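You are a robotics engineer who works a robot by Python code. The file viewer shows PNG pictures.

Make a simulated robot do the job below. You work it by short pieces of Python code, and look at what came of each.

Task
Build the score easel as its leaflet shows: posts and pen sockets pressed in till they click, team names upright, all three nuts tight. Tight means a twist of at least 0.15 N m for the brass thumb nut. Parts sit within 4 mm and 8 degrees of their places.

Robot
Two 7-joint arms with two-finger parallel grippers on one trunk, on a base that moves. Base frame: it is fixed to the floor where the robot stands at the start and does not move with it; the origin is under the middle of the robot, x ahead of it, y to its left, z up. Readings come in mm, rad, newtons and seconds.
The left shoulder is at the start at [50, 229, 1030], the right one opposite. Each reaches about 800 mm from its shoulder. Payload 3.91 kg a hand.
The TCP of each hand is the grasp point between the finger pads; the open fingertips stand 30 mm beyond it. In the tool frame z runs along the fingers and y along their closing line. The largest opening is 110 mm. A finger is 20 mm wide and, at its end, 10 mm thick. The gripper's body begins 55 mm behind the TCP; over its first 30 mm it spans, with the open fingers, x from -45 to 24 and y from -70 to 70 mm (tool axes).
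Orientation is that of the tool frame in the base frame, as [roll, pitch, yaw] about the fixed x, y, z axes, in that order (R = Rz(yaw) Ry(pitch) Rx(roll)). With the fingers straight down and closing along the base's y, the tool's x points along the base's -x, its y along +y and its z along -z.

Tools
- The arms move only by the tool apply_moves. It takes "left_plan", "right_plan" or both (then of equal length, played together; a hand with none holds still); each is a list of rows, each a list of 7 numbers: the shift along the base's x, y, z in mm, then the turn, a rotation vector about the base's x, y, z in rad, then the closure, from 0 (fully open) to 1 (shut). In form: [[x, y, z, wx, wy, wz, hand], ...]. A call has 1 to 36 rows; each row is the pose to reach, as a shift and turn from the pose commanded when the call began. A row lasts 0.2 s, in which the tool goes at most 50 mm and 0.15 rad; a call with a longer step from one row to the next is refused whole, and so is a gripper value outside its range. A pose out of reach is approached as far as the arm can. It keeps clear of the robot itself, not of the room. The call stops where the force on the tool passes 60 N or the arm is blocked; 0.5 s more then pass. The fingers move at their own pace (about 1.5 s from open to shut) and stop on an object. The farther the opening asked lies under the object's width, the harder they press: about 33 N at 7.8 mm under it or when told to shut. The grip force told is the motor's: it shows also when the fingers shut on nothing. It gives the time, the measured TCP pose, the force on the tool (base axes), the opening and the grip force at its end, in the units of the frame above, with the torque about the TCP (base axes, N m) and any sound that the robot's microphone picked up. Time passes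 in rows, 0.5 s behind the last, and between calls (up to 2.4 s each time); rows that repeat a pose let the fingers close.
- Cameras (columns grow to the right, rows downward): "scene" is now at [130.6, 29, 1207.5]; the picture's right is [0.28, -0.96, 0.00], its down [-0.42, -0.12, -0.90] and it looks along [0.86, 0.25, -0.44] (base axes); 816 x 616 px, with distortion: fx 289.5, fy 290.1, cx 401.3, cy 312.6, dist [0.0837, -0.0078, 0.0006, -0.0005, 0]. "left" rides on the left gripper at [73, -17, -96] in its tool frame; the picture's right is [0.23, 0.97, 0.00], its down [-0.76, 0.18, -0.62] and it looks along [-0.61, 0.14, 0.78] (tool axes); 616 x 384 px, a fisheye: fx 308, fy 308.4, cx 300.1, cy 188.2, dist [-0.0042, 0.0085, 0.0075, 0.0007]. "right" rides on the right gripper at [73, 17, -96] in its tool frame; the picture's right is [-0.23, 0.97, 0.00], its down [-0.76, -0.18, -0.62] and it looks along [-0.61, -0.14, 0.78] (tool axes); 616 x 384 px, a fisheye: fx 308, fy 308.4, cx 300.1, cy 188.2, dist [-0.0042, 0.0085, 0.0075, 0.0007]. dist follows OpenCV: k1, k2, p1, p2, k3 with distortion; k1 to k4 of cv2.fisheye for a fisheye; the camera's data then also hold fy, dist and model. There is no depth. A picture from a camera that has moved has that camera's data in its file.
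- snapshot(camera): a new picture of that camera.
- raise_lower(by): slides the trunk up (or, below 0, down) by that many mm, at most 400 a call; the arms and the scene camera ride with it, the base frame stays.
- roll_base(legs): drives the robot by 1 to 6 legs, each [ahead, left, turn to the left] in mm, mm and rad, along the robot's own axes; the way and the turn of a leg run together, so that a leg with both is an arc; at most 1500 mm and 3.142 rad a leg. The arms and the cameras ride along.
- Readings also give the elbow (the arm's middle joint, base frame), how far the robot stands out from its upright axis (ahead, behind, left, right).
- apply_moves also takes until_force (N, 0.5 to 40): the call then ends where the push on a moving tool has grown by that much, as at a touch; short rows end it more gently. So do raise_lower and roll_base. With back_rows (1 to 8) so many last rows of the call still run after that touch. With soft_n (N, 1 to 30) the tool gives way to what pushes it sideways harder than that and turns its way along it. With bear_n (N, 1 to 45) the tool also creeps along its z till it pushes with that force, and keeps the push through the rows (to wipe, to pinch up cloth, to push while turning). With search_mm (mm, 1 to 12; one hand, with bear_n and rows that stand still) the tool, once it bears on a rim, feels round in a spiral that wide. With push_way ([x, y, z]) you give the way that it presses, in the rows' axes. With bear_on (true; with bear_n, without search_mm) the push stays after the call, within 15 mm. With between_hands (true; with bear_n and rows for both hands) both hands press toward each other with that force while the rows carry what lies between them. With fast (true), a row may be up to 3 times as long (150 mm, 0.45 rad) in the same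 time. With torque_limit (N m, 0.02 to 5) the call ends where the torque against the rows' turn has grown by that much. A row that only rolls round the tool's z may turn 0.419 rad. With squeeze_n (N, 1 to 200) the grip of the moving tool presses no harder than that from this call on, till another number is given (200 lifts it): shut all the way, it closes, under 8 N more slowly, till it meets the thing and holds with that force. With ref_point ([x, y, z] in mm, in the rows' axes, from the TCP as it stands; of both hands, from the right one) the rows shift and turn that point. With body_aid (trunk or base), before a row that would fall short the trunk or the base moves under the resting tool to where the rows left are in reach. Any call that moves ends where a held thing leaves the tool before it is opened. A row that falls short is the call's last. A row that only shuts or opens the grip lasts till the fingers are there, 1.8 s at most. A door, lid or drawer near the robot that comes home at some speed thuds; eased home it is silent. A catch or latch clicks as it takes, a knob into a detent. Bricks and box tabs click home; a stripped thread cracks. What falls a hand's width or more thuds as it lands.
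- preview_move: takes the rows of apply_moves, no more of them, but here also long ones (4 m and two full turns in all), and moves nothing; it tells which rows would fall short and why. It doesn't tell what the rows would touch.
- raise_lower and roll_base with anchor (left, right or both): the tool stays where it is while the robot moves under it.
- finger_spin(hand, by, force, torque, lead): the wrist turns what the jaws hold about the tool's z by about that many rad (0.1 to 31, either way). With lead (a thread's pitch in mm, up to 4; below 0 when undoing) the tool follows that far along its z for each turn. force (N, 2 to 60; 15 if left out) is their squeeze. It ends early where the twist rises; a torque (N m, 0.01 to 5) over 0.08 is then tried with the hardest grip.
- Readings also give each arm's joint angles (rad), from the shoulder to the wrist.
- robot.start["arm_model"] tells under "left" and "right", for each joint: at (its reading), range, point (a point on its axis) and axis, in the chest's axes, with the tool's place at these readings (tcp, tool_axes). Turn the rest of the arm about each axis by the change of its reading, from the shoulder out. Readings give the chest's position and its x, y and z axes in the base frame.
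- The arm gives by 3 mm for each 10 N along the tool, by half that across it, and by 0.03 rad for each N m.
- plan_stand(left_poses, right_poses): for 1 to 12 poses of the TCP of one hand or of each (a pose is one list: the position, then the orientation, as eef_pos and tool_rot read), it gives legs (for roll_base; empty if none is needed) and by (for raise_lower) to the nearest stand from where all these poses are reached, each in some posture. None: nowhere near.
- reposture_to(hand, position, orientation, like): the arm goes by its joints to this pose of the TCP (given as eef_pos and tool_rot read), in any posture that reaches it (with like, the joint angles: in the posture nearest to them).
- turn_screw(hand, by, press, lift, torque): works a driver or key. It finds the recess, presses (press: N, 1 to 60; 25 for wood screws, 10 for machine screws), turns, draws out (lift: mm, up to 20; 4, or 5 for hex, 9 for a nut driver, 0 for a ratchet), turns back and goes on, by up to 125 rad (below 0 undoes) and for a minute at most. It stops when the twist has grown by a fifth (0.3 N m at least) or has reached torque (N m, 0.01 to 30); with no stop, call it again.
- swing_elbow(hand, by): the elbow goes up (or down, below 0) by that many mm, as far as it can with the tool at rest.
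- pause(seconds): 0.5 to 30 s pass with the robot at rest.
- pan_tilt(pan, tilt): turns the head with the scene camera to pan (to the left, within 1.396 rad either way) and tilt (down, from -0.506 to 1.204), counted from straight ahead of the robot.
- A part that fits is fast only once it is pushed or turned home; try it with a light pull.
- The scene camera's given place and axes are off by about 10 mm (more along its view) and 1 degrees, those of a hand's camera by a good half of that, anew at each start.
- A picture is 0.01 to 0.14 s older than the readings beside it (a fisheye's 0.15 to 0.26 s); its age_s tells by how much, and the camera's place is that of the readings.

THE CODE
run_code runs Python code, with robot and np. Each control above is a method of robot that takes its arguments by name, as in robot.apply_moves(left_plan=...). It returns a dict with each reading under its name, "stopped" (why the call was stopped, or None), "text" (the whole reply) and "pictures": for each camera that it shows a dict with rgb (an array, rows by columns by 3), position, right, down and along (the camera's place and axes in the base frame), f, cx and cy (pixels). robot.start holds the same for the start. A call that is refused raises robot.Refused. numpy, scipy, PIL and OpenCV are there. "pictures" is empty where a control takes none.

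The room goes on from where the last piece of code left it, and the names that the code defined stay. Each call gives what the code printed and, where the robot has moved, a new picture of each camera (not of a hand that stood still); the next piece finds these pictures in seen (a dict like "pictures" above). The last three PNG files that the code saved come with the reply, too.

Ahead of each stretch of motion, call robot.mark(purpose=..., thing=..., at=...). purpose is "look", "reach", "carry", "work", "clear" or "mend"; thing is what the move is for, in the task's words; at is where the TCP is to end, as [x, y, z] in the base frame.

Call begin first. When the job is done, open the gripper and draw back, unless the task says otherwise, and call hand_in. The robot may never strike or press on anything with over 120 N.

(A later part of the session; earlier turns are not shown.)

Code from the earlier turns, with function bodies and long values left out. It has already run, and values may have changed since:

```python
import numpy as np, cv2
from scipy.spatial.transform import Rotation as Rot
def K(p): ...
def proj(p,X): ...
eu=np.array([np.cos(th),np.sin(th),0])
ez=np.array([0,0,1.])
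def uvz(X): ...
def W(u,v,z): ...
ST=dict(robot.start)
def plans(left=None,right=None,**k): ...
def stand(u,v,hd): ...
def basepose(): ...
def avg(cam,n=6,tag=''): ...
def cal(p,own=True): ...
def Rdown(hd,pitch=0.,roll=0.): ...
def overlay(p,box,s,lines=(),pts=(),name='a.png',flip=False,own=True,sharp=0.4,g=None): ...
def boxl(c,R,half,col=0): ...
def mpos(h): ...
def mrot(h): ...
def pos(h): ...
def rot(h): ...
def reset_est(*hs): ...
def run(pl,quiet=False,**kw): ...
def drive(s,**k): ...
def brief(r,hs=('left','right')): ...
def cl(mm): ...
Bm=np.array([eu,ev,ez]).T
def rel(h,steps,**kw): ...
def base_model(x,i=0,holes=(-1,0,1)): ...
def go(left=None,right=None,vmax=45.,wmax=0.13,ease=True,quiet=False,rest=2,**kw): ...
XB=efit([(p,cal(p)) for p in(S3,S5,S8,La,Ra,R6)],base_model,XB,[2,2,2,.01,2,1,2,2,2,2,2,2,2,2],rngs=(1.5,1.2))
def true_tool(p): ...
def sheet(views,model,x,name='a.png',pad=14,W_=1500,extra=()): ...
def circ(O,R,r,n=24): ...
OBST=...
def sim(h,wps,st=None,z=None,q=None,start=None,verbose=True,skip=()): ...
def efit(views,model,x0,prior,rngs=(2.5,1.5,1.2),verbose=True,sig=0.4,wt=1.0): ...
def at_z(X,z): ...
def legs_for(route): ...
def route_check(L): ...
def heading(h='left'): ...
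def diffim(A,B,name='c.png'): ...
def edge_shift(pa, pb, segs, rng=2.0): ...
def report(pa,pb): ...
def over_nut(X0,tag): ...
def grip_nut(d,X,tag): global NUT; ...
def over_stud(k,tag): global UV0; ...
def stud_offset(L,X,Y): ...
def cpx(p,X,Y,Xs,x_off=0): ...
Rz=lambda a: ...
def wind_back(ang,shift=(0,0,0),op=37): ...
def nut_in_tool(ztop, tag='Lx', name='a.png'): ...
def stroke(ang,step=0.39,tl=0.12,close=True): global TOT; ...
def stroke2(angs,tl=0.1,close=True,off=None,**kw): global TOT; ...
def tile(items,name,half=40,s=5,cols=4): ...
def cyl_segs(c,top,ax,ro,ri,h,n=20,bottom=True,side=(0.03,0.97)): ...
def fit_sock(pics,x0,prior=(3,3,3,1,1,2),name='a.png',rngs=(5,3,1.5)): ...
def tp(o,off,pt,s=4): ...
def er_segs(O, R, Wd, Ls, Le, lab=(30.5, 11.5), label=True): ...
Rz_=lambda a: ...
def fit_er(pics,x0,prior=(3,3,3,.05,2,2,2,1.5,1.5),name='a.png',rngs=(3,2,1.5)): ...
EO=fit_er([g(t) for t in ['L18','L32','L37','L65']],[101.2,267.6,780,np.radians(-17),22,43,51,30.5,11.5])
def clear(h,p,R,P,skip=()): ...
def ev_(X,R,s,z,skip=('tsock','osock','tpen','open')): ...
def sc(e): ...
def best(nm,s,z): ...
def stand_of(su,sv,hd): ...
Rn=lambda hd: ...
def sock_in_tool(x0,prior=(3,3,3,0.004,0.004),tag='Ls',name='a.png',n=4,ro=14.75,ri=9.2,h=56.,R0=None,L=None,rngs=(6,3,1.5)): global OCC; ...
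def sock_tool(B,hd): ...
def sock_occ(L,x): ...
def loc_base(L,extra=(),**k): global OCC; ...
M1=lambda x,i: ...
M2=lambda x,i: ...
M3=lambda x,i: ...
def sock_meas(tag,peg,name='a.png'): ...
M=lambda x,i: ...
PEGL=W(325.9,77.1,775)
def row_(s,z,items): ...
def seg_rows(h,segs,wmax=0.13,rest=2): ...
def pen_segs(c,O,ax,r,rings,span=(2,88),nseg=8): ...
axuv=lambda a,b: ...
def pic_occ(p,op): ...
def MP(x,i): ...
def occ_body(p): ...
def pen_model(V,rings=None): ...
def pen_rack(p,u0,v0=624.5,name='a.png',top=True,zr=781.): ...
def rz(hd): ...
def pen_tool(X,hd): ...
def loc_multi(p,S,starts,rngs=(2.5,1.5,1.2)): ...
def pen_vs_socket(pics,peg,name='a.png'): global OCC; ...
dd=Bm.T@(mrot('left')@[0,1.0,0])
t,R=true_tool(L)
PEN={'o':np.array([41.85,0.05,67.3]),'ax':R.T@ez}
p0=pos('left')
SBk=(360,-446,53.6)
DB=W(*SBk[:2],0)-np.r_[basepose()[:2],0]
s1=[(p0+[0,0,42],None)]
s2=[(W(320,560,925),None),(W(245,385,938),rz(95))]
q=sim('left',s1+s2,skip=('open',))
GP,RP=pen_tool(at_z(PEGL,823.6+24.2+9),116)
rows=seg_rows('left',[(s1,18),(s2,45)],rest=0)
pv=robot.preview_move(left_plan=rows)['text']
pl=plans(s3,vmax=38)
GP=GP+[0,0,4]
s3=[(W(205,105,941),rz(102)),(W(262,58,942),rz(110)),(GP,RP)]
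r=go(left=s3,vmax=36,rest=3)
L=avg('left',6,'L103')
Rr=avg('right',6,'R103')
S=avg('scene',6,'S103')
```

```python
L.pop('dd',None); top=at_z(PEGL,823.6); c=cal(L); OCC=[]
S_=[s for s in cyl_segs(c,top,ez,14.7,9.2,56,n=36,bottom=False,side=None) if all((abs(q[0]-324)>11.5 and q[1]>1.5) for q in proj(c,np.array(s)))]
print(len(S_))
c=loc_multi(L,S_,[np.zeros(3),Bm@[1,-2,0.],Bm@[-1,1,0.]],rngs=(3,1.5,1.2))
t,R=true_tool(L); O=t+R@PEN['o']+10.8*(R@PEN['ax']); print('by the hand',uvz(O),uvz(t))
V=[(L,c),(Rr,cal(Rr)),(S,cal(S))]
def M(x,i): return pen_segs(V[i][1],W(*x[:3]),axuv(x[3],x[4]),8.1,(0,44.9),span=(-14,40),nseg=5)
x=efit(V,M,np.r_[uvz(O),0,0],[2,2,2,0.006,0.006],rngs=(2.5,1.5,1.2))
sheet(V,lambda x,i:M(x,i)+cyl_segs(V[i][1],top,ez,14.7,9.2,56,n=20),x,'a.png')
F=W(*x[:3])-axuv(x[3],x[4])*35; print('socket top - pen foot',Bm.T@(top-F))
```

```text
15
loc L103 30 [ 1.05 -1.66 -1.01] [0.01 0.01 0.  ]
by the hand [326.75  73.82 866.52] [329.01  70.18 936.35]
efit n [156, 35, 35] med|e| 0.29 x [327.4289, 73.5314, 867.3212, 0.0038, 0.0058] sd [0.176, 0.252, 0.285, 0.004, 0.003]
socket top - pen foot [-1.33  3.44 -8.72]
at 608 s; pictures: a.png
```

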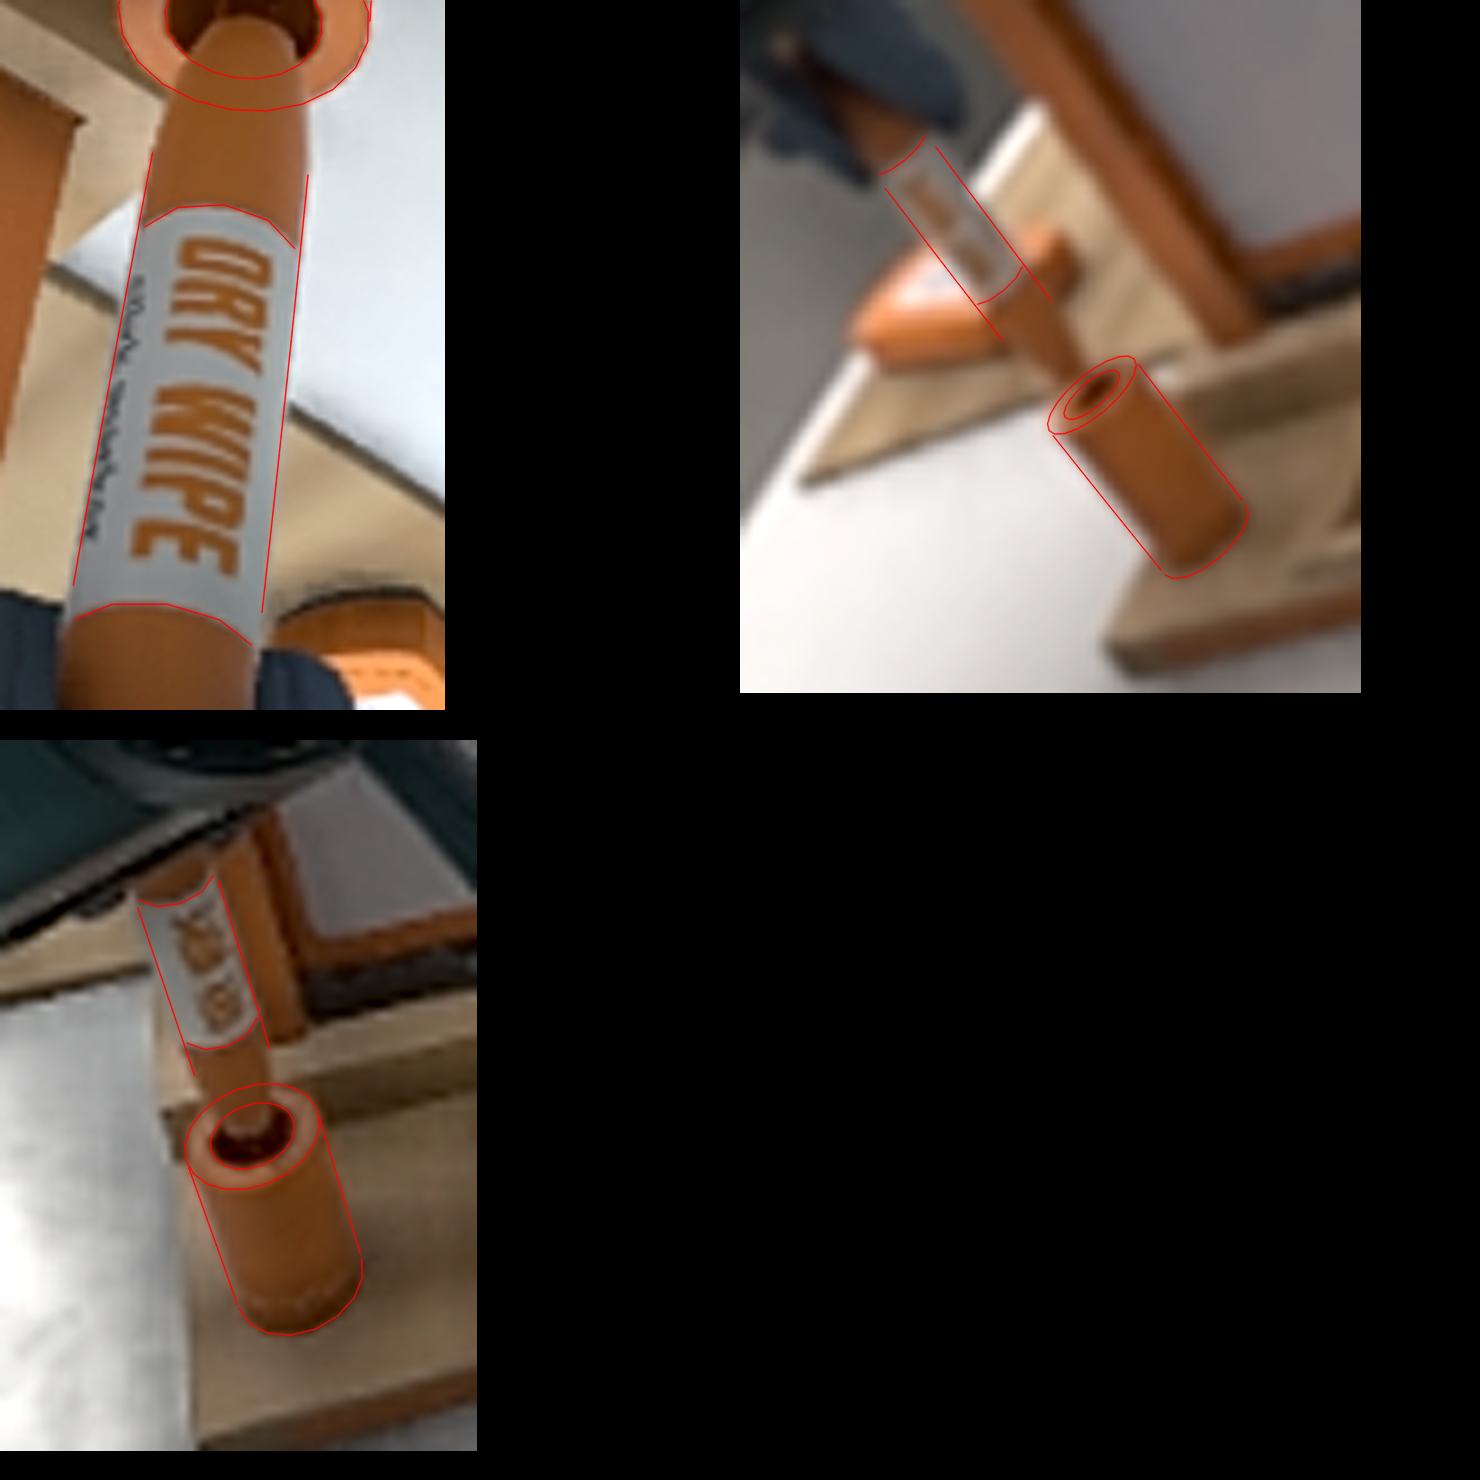

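```python
robot.mark(purpose='carry',thing='orange pen',at=[float(v) for v in pos('left')+Bm@[-1.1,2.9,-53.5]])
r=rel('left',[((-1.1,2.9,-2),None,1.0)]+[((-1.1,2.9,-k),None,1.0) for k in (7,12,17,22,27,32,37,42,47,51,53.5,55.5,57.5,59.5)],until_force=4)
L=avg('left',6,'L104'); Rr=avg('right',6,'R104'); S=avg('scene',6,'S104')
tile([(p,W(326,77,835)) for p in (L,Rr,S)],'a.png',half=60,s=4.5,cols=3)
```

```text
t 611.3 stopped: stopped in row 14 (left hand): the force on the tool changed by as much as was asked; the commanded pose now lies on the row's line, as far along as the tool got
  left uvz [327.86  75.01 886.2 ] z [-0.254, 0.515, -0.819] y [-0.898, -0.44, 0.002] Fuvz [-0.16  0.58  1.1 ] T [-0.01 -0.08 -0.03] open 15.2 gf 33.4 
    q [1.241, 1.084, -1.614, 2.154, 0.763, -1.745, 2.197] elbow [  83.    8. 1106.] chest 1159.5
  >> left joints allow a turn about the tool's z of: [5.411, -0.873]
  >> stops so far: 2
  >> stopped in row 14 (left hand): the force on the tool changed by as much as was asked; the commanded pose now lies on the row's line, as far along as the tool got
at 611 s; pictures: scene, left, a.png
```

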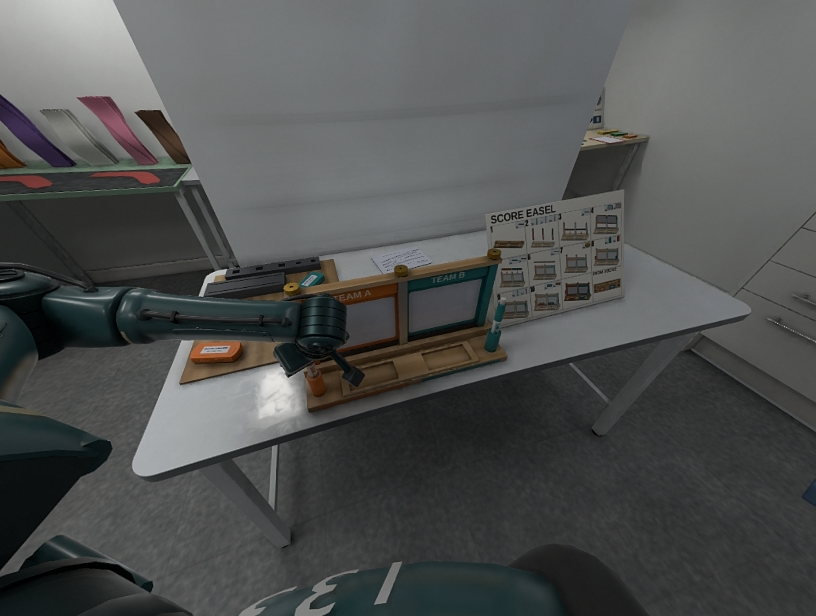

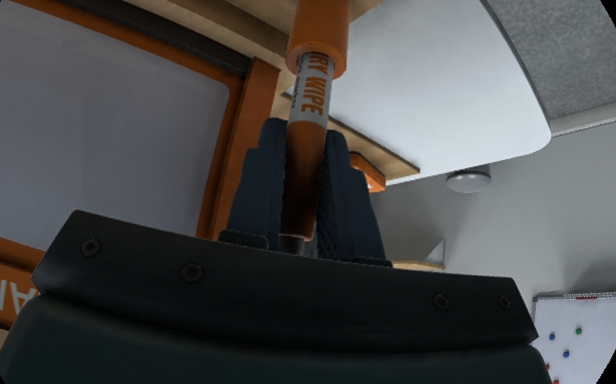

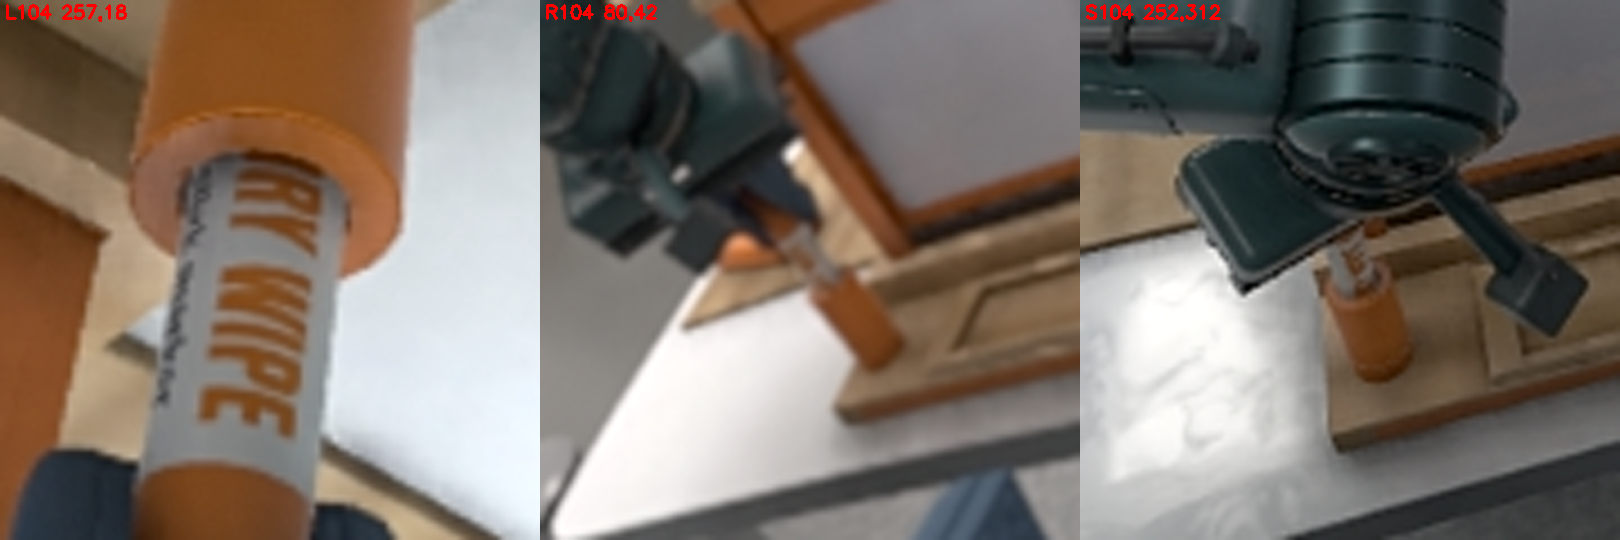

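```python
t,R=mpos('left'),mrot('left')
bx=boxl(t+R@[-10.5,0,-80],R,np.array([34.5,57,25]))+[(circ(t+R@[0,0,-130],R,40),1),(circ(t+R@[0,0,-160],R,40),1)]+boxl(t+R@[81.5,-19,-107],R,np.array([17,17,17]),2)
overlay(S,(250,280,380,400),8,bx,name='a.png'); overlay(Rr,(40,10,170,130),8,bx,name='b.png')
OBST['open']=(W(325.9,77,820),W(325.9,77,910),8)
OFF=14; HE=np.degrees(EO[3]); RE=Rdown(HE,0); GE=W(EO[0],EO[1],797)+Rz_(EO[3])@[OFF,0,0]
p0=pos('left'); Ra=rot('left')
wl=[(p0-Ra[:,2]*75,None,cl(36)),(W(272,48,962),Rdown(96,12),cl(50)),(W(190,120,935),Rdown(60,3),cl(68)),(W(128,225,872),Rdown(8,0),cl(68)),(GE+[0,0,42],RE,cl(68))]
q=sim('left',wl+[(GE,RE)],skip=('open','osock'))
RC_=Rdown(0,0); GC=W(XB[0]-90+OFF,77.7,822)
wc=[(GE+[0,0,35],RE),(W(170,120,835),Rdown(-5,0)),(W(260,5,835),RC_),(W(400,-10,832),RC_),(W(GC@eu*0+458,10,826),RC_),(GC,RC_),(GC-[0,0,14],RC_)]
sim('left',wc,q=q,start=(GE,RE))
```

```text
at [347.  36. 948.] q [ 1.34  1.02 -1.53  2.29  0.92 -1.96  2.27] elbow [ 105.   17. 1119.] err 0.000
  at [272.  48. 962.] q [ 1.38  1.5  -1.42  2.28  1.33 -1.54  1.52] elbow [ -17.  -58. 1154.] err 0.000
  at [190. 120. 935.] q [ 1.34  1.61 -1.46  1.9   1.52 -1.41  0.4 ] elbow [ -40.  -85. 1160.] err 0.000
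  at [128. 225. 872.] q [ 1.26  1.4  -1.52  1.27  1.6  -1.31 -0.92] elbow [   5.  -38. 1138.] err 0.000
  at [115. 264. 839.] q [ 1.21  1.24 -1.53  0.95  1.65 -1.26 -1.52] elbow [  42.  -13. 1118.] err 0.000
  at [115. 264. 797.] q [ 1.13  1.17 -1.54  0.85  1.7  -1.17 -1.56] elbow [  56.   -8. 1101.] err 0.000
  margin (np.float64(0.05), 6) maxerr 0.000 {'body': (37, 'bar', [213.0, 99.0, 943.0])}
  at [115. 264. 832.] q [ 1.2   1.23 -1.54  0.93  1.66 -1.25 -1.53] elbow [  44.  -13. 1116.] err 0.000
  at [170. 120. 835.] q [ 1.16  1.54 -1.59  1.77  1.47 -1.16 -0.78] elbow [ -28.  -70. 1148.] err 0.000
  at [260.   5. 835.] q [ 1.14  1.47 -1.62  2.19  1.24 -1.21 -0.15] elbow [ -13.  -55. 1136.] err 0.000
  at [400. -10. 832.] q [ 1.18  0.99 -1.58  2.03  1.23 -1.37  0.14] elbow [ 108.   12. 1089.] err 0.000
  at [458.  10. 826.] q [ 1.21  0.81 -1.57  1.82  1.26 -1.38  0.11] elbow [ 164.   23. 1078.] err 0.000
  at [458.  78. 822.] q [ 1.23  0.79 -1.55  1.58  1.32 -1.35 -0.12] elbow [ 170.   25. 1081.] err 0.000
  at [458.  78. 808.] q [ 1.2   0.78 -1.56  1.56  1.31 -1.33 -0.12] elbow [ 172.   23. 1076.] err 0.001
  margin (np.float64(0.32), 4) maxerr 0.001 {'fore': (8, 'bar', [458.0, 78.0, 808.0]), 'wrist': (8, 'bar', [458.0, 78.0, 808.0]), 'body': (-18, 'easel2', [458.0, 78.0, 822.0]), 'cam': (27, 'open', [458.0, 78.0, 808.0])}
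at 611 s; pictures: a.png, b.png
```

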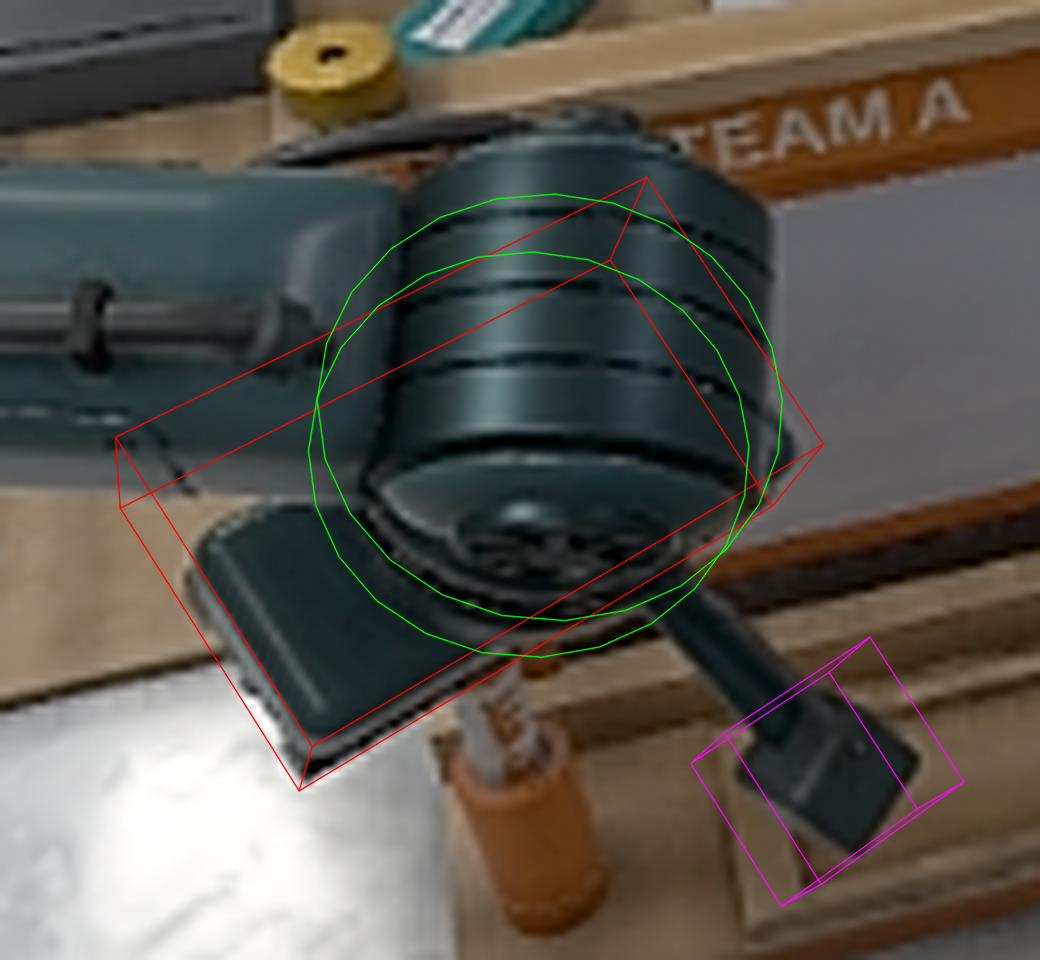

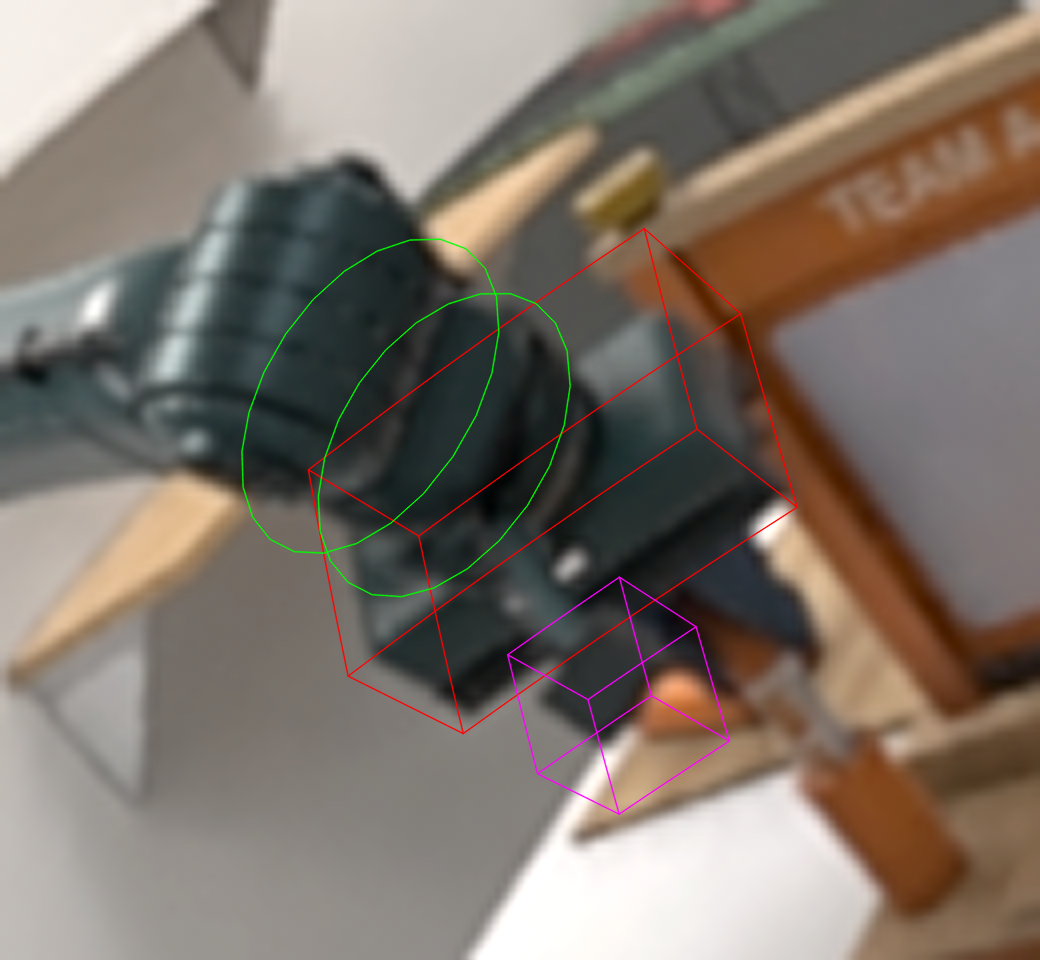

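```python
robot.mark(purpose='clear',thing='orange pen',at=[float(v) for v in p0-Ra[:,2]*75])
r=rel('left',[((0,0,0),None,cl(36))]); reset_est('left'); p0=pos('left')
s1=[(p0-Ra[:,2]*72,Rdown(116,31),cl(36))]
s2=[(W(272,45,964),Rdown(96,12),cl(50)),(W(190,120,935),Rdown(60,3),cl(68)),(W(128,225,872),Rdown(8,0),cl(68)),(GE+[0,0,30],RE,cl(68))]
sim('left',s1+s2,skip=('osock',),verbose=False)
rows=seg_rows('left',[(s1,30),(s2,45)],rest=3); print(len(rows)); pv=robot.preview_move(left_plan=rows)['text']; print(pv)
if pv.startswith('every'):
    robot.mark(purpose='reach',thing='orange eraser',at=[float(v) for v in GE])
    r=run({'left_plan':rows})
    L=avg('left',6,'L105')
    def er_fit(L,x0,prior=(3,3,0.4,.04),name='a.png',rngs=(8,4,2,1.5),tilt=False):
        global OCC
        c=cal(L); OCC=pic_occ(L,ST['left_opening'])
        M=lambda x,i:er_segs(W(*x[:3]),Rz_(x[3])@(Rot.from_rotvec([x[4],x[5],0]).as_matrix() if tilt else np.eye(3)),24.27,45.5,52.7,(30,11.15))
        x=efit([(L,c)],M,x0,prior,rngs=rngs); OCC=[]; sheet([(L,c)],M,x,name,pad=20); t,R=true_tool(L)
        print('in tool',R.T@(W(*x[:3])-t),'yaw',np.degrees(x[3]),'tool heading',np.degrees(heading())); return x
    xe=er_fit(L,[EO[0],EO[1],778.7,EO[3]],prior=(3,3,1.5,.04))
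```

```text
t 612.1 stopped: None
  left uvz [327.39  76.75 886.5 ] z [-0.254, 0.515, -0.819] y [-0.898, -0.44, 0.002] Fuvz [-0.33 -0.3   1.  ] T [0.   0.03 0.01] open 36.1 gf 0.1 
    q [1.243, 1.086, -1.613, 2.15, 0.763, -1.744, 2.194] elbow [  80.    9. 1106.] chest 1159.5
  >> left joints allow a turn about the tool's z of: [5.411, -0.873]
  >> stops so far: 2
  margin (np.float64(0.12), 6) maxerr 0.000 {'body': (37, 'open', [333.0, 64.0, 906.0])}
27
every row is in reach
t 617.6 stopped: None
  left uvz [114.3  263.87 828.7 ] z [-0.001, -0.002, -1.0] y [0.268, 0.963, -0.003] Fuvz [ 0.07  0.12 -0.3 ] T [0.   0.   0.01] open 68.0 gf 0.1 
    q [1.143, 1.223, -1.463, 0.927, 1.637, -1.25, -1.525] elbow [  41.  -16. 1111.] chest 1162.2
  >> left joints allow a turn about the tool's z of: [1.396, -4.538]
  >> stops so far: 2
efit n [505] med|e| 0.29 x [103.3244, 265.6823, 777.5303, -0.2756] sd [0.078, 0.027, 0.122, 0.001]
in tool [10.5  -0.45 50.44] yaw -15.78995011902023 tool heading -15.5726070298813
at 618 s; pictures: scene, left, a.png
```

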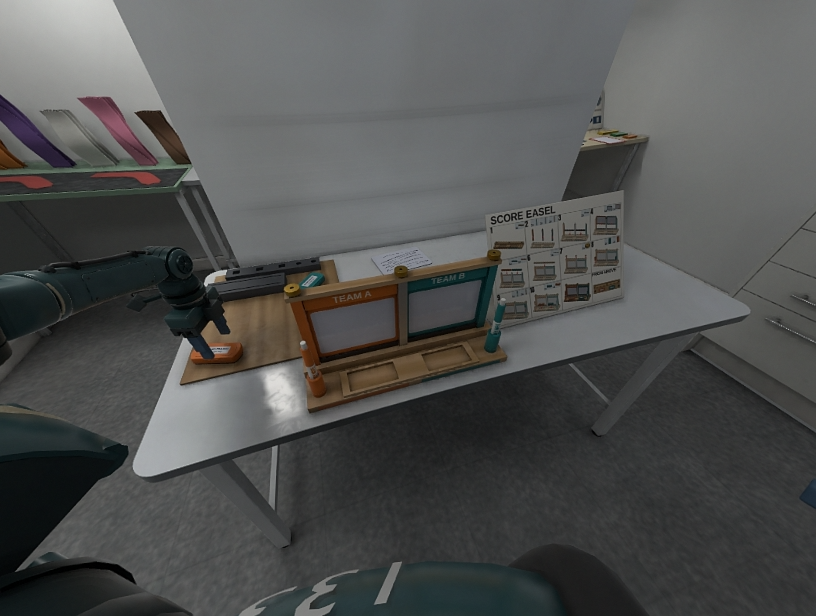

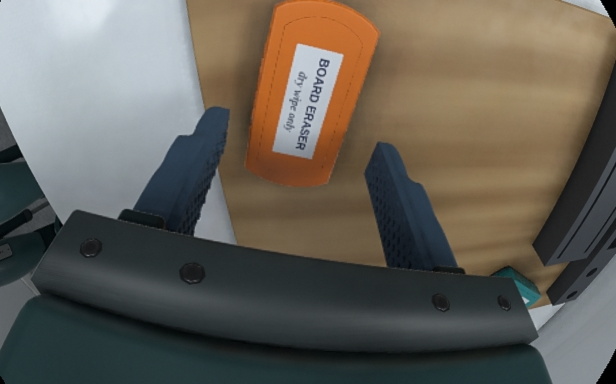

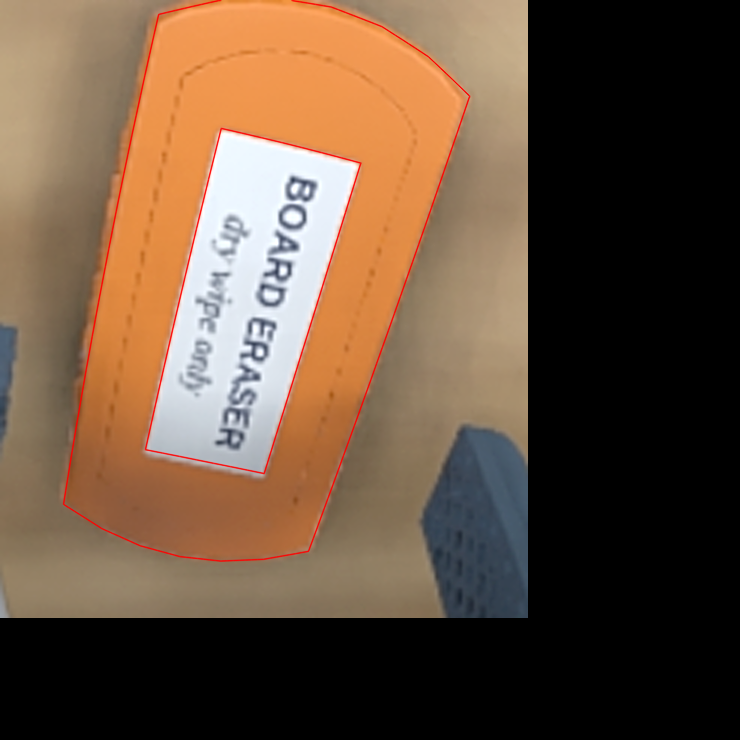

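```python
dd=Bm.T@(mrot('left')@[-2.5,-0.4,0])
r=rel('left',[(dd*0.6+[0,0,-12],None,cl(64)),(dd+[0,0,-25],None,cl(62)),(dd+[0,0,-31],None,cl(62)),(dd+[0,0,-31],None,1.0)])
L=avg('left',6,'L106'); xe=er_fit(L,np.r_[xe,0,0],prior=(2,2,1.5,.02,.01,.01),tilt=True,rngs=(4,2,1.5))
t,R=true_tool(L); ERH={'o':R.T@(W(*xe[:3])-t),'R':R.T@Rz_(xe[3])}
def er_tool(C): Rt=Bm@ERH['R'].T; return C-Rt@ERH['o'],Rt   # C: centre of the eraser's top
RECL=W(XB[0]-90,77.68,767.3); RECR=W(XB[0]+90,77.68,767.3)
p0=pos('left'); GC,RC_=er_tool(RECL+[0,0,22+7.7+6]); print(uvz(GC))
s1=[(p0+[0,0,36],None),(W(165,125,836),Rdown(-5,0)),(W(235,2,836),RC_),(W(330,-10,834),RC_),(W(425,-8,832),RC_),(W(uvz(GC)[0],30,826),RC_),(GC-Bm@[0,6,0],RC_)]
sim('left',s1)
rows=seg_rows('left',[(s1,40)],rest=3); print(len(rows)); pv=robot.preview_move(left_plan=rows)['text']; print(pv)
```

```text
t 619.6 stopped: None
  left uvz [113.59 261.51 797.3 ] z [0.001, -0.002, -1.0] y [0.268, 0.963, -0.002] Fuvz [-0.82 -0.01 -0.7 ] T [-0.02 -0.01  0.02] open 49.1 gf 33.2 
    q [1.073, 1.18, -1.459, 0.867, 1.66, -1.183, -1.548] elbow [  50.  -10. 1096.] chest 1162.2
  >> left joints allow a turn about the tool's z of: [1.396, -4.538]
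  >> stops so far: 2
efit n [509] med|e| 0.24 x [103.234, 265.4877, 778.9565, -0.2744, -0.0126, 0.0282] sd [0.042, 0.026, 0.096, 0.001, 0.004, 0.002]
in tool [13.18 -0.   17.39] yaw -15.723859260036908 tool heading -15.572789534571788
[457.01  77.64 820.4 ]
  at [115. 262. 833.] q [ 1.14  1.23 -1.45  0.94  1.63 -1.26 -1.52] elbow [  42.  -14. 1114.] err 0.000
  at [165. 125. 836.] q [ 1.08  1.54 -1.51  1.74  1.48 -1.15 -0.81] elbow [ -28.  -70. 1150.] err 0.000
  at [235.   2. 836.] q [ 1.03  1.55 -1.55  2.21  1.23 -1.17 -0.2 ] elbow [ -30.  -72. 1149.] err 0.000
  at [330. -10. 834.] q [ 1.08  1.23 -1.52  2.16  1.19 -1.32  0.04] elbow [  40.  -17. 1105.] err 0.000
  at [425.  -8. 832.] q [ 1.13  0.91 -1.5   1.97  1.21 -1.42  0.14] elbow [ 130.   14. 1075.] err 0.000
  at [457.  30. 826.] q [ 1.15  0.81 -1.49  1.76  1.24 -1.41  0.03] elbow [ 161.   20. 1071.] err 0.000
  at [457.  72. 820.] q [ 1.16  0.79 -1.48  1.6   1.27 -1.38 -0.11] elbow [ 167.   21. 1072.] err 0.000
  margin (np.float64(0.3), 4) maxerr 0.000 {'fore': (18, 'bar', [457.0, 72.0, 820.0]), 'wrist': (14, 'bar', [457.0, 72.0, 820.0]), 'body': (-11, 'easel2', [457.0, 72.0, 820.0]), 'cam': (31, 'open', [457.0, 72.0, 820.0])}
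20
every row is in reach
at 620 s; pictures: scene, left, a.png
```

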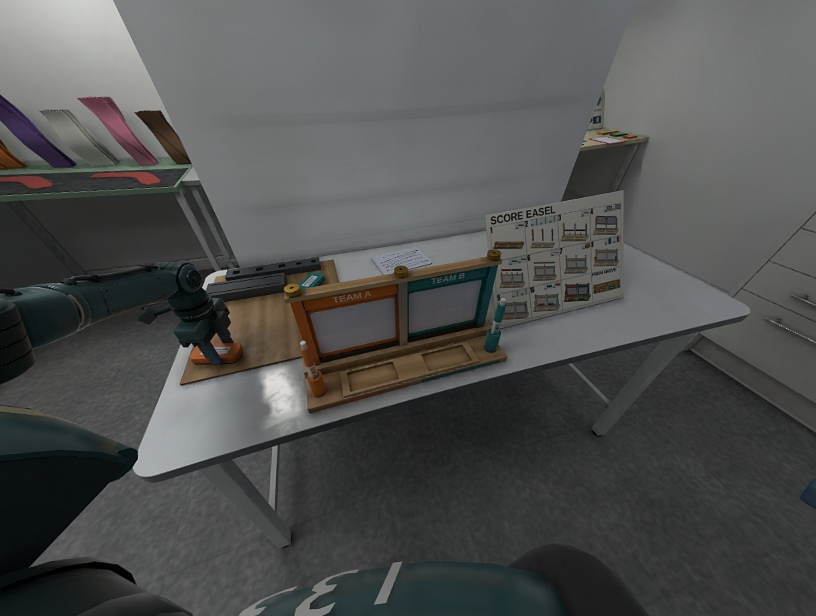

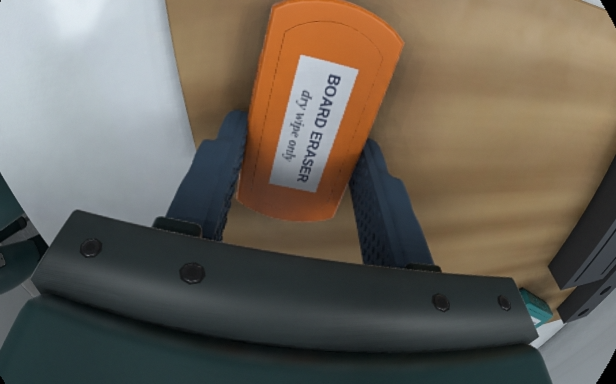

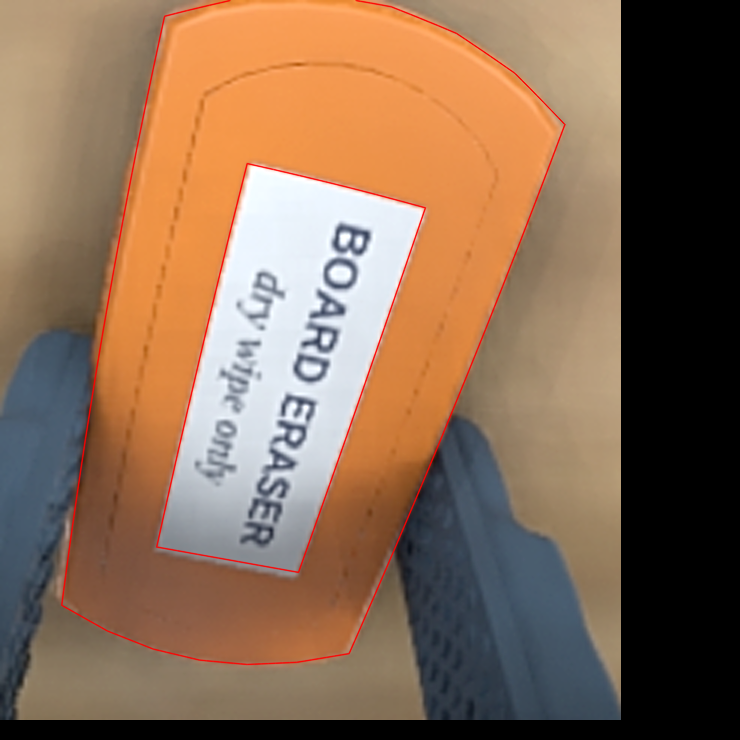

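```python
ERH['o']=np.array([12.8,0,18.2])
robot.mark(purpose='carry',thing='orange eraser',at=[float(v) for v in GC-[0,0,13]])
r=run({'left_plan':rows})
def er_meas(tag,rec):
    global OCC
    L=avg('left',6,tag); t,R=true_tool(L); C=t+R@ERH['o']
    c=loc_base(L,[(C-[0,0,11],R@ERH['R'],np.array([55,27,13.]))],rngs=(5,3,1.5,1.2))
    t,R=true_tool(L); C=t+R@ERH['o']; Re_=Bm.T@R@ERH['R']
    OCC=pic_occ(L,49)
    M=lambda x,i:er_segs(W(*x[:3]),Rz_(x[3]),24.27,45.5,52.7,(30,11.15))[-4:]
    x=efit([(L,c)],M,np.r_[uvz(C),np.arctan2(Re_[1,0],Re_[0,0])],[1.5,1,0.1,.02],rngs=(3,1.5)); OCC=[]
    d=Bm.T@(rec+[0,0,22.5]-W(*x[:3])); print('tcp',uvz(t),'by hand',uvz(C),'to go',d,'yaw %.2f'%np.degrees(x[3]),'tilt',Re_[:,2])
    overlay(L,(60,0,560,260),3,[list(s) for s in base_model(XB,holes=())]+[(list(s),1) for s in M(x,0)],name='a.png'); return d,x
d,x=er_meas('L107',RECL)
Rr=avg('right',6,'R107'); S=avg('scene',6,'S107')
tile([(p,W(450,90,860)) for p in (Rr,S)],'b.png',half=80,s=5,cols=2)
```

```text
t 623.7 stopped: None
  left uvz [457.22  70.54 817.6 ] z [0.0, 0.003, -1.0] y [0.001, 1.0, 0.003] Fuvz [ 0.3  -0.75 -0.7 ] T [ 0.02 -0.    0.  ] open 49.1 gf 31.6 
    q [1.211, 0.789, -1.543, 1.607, 1.302, -1.356, -0.089] elbow [ 168.   23. 1077.] chest 1158.4
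  >> left joints allow a turn about the tool's z of: [2.793, -3.142]
  >> stops so far: 2
loc L107 99 med 0.08 [-0.32 -1.53 -0.69] [ 0.01 -0.   -0.  ]
efit n [245] med|e| 0.12 x [443.3637, 69.6082, 798.5779, -0.0097] sd [0.049, 0.026, 0.086, 0.001]
tcp [456.03  69.37 816.7 ] by hand [443.23  69.44 798.51] to go [ 0.48  8.07 -8.78] yaw -0.55 tilt [ 0. -0.  1.]
at 624 s; pictures: scene, left, a.png, b.png
```

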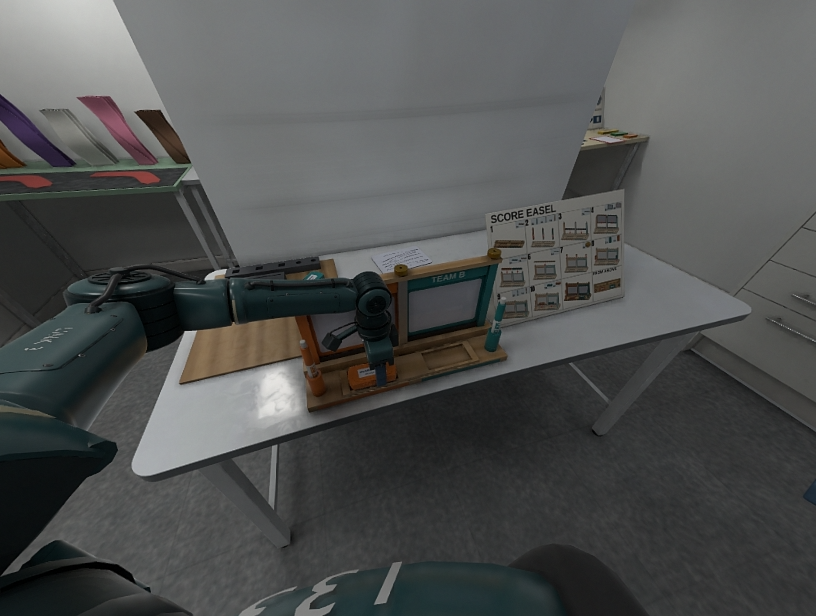

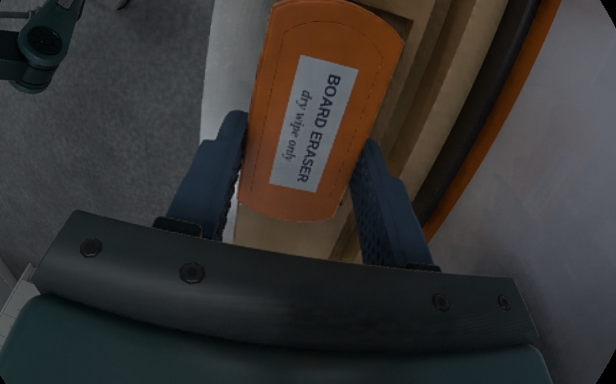

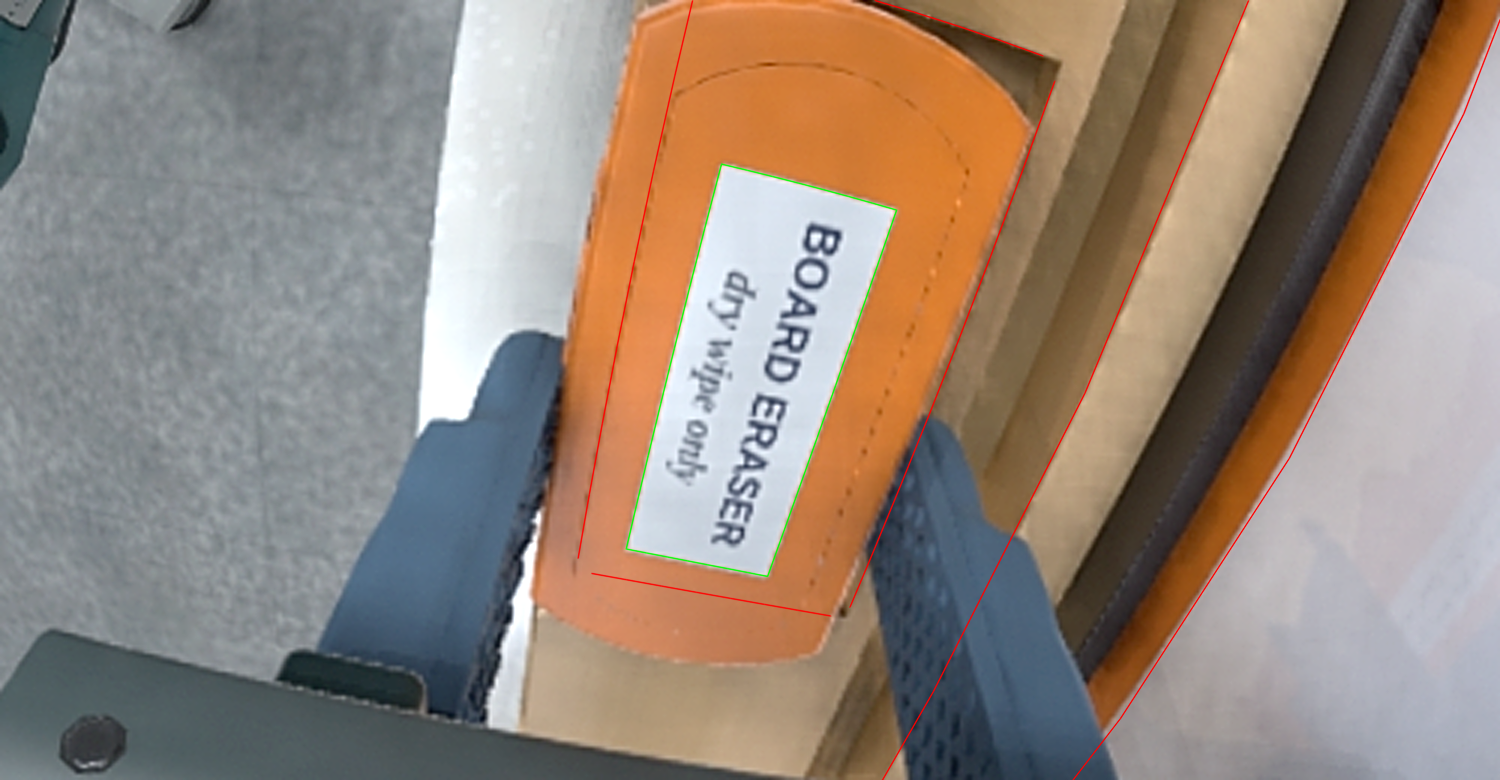

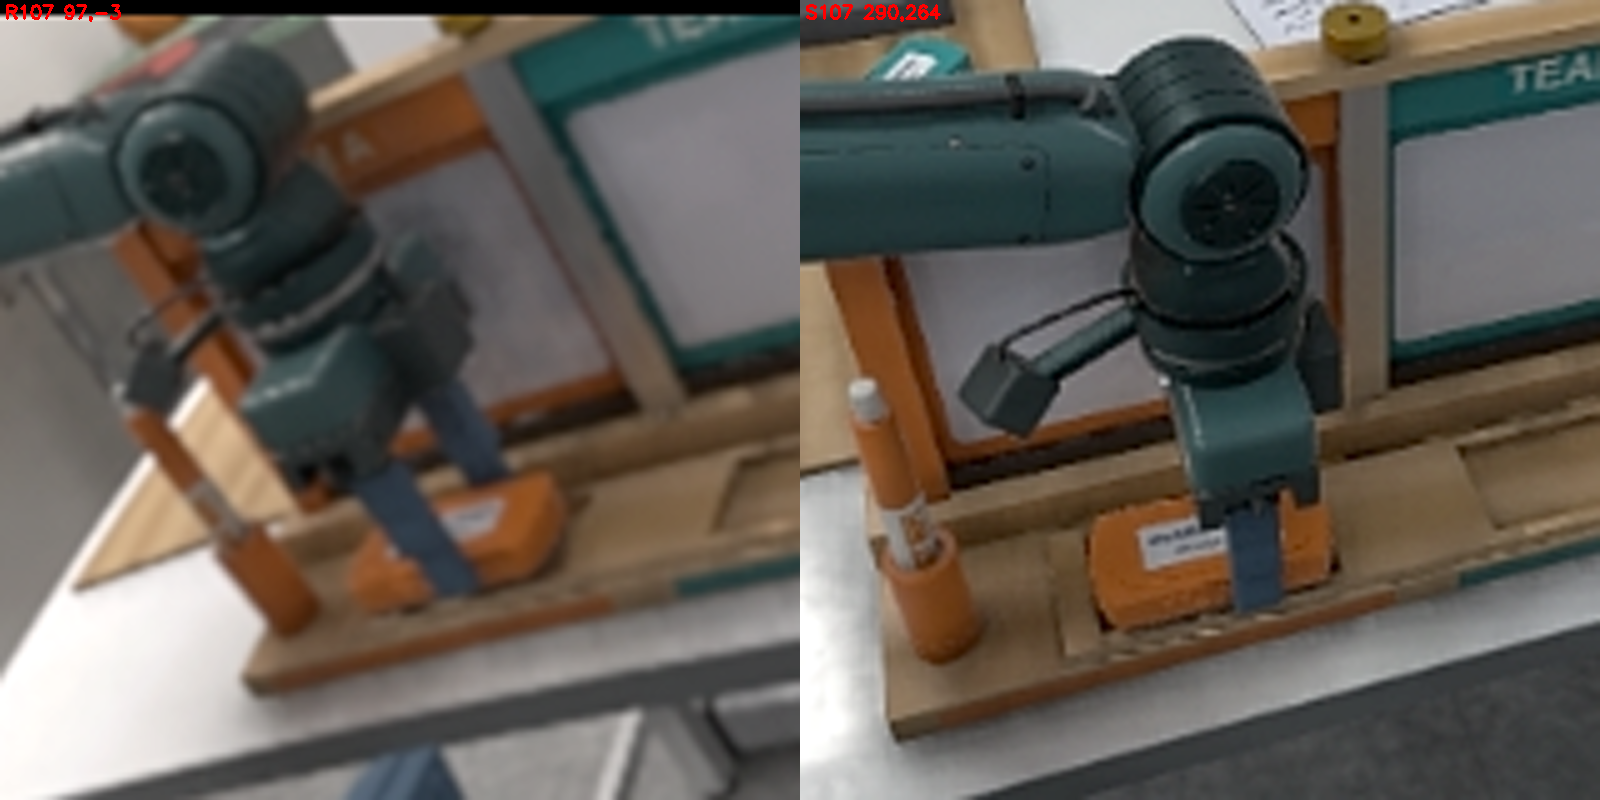

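```python
r=rel('left',[((0.2,3.5,1.5),(0,0,0.005),1.0),((0.4,6.5,1.5),(0,0,0.01),1.0)]+[((0.4,7.6,1.5),(0,0,0.01),1.0)]*3,until_force=5)
d,x=er_meas('L108',RECL)
```

```text
t 624.9 stopped: None
  left uvz [457.5   78.79 821.2 ] z [-0.001, 0.004, -1.0] y [-0.008, 1.0, 0.004] Fuvz [ 0.77  0.62 -1.1 ] T [-0.02  0.03 -0.01] open 49.1 gf 32.6 
    q [1.218, 0.787, -1.534, 1.585, 1.312, -1.36, -0.106] elbow [ 168.   24. 1080.] chest 1158.4
  >> left joints allow a turn about the tool's z of: [2.793, -3.142]
  >> stops so far: 2
loc L108 73 med 0.10 [-0.91 -0.94 -0.05] [ 0.02 -0.02  0.01]
efit n [245] med|e| 0.13 x [444.2864, 76.7163, 801.6517, -0.0013] sd [0.049, 0.026, 0.087, 0.001]
tcp [456.94  76.56 819.8 ] by hand [444.16  76.54 801.58] to go [ -0.44   0.96 -11.85] yaw -0.07 tilt [-0. -0.  1.]
at 625 s; pictures: scene, left, a.png
```

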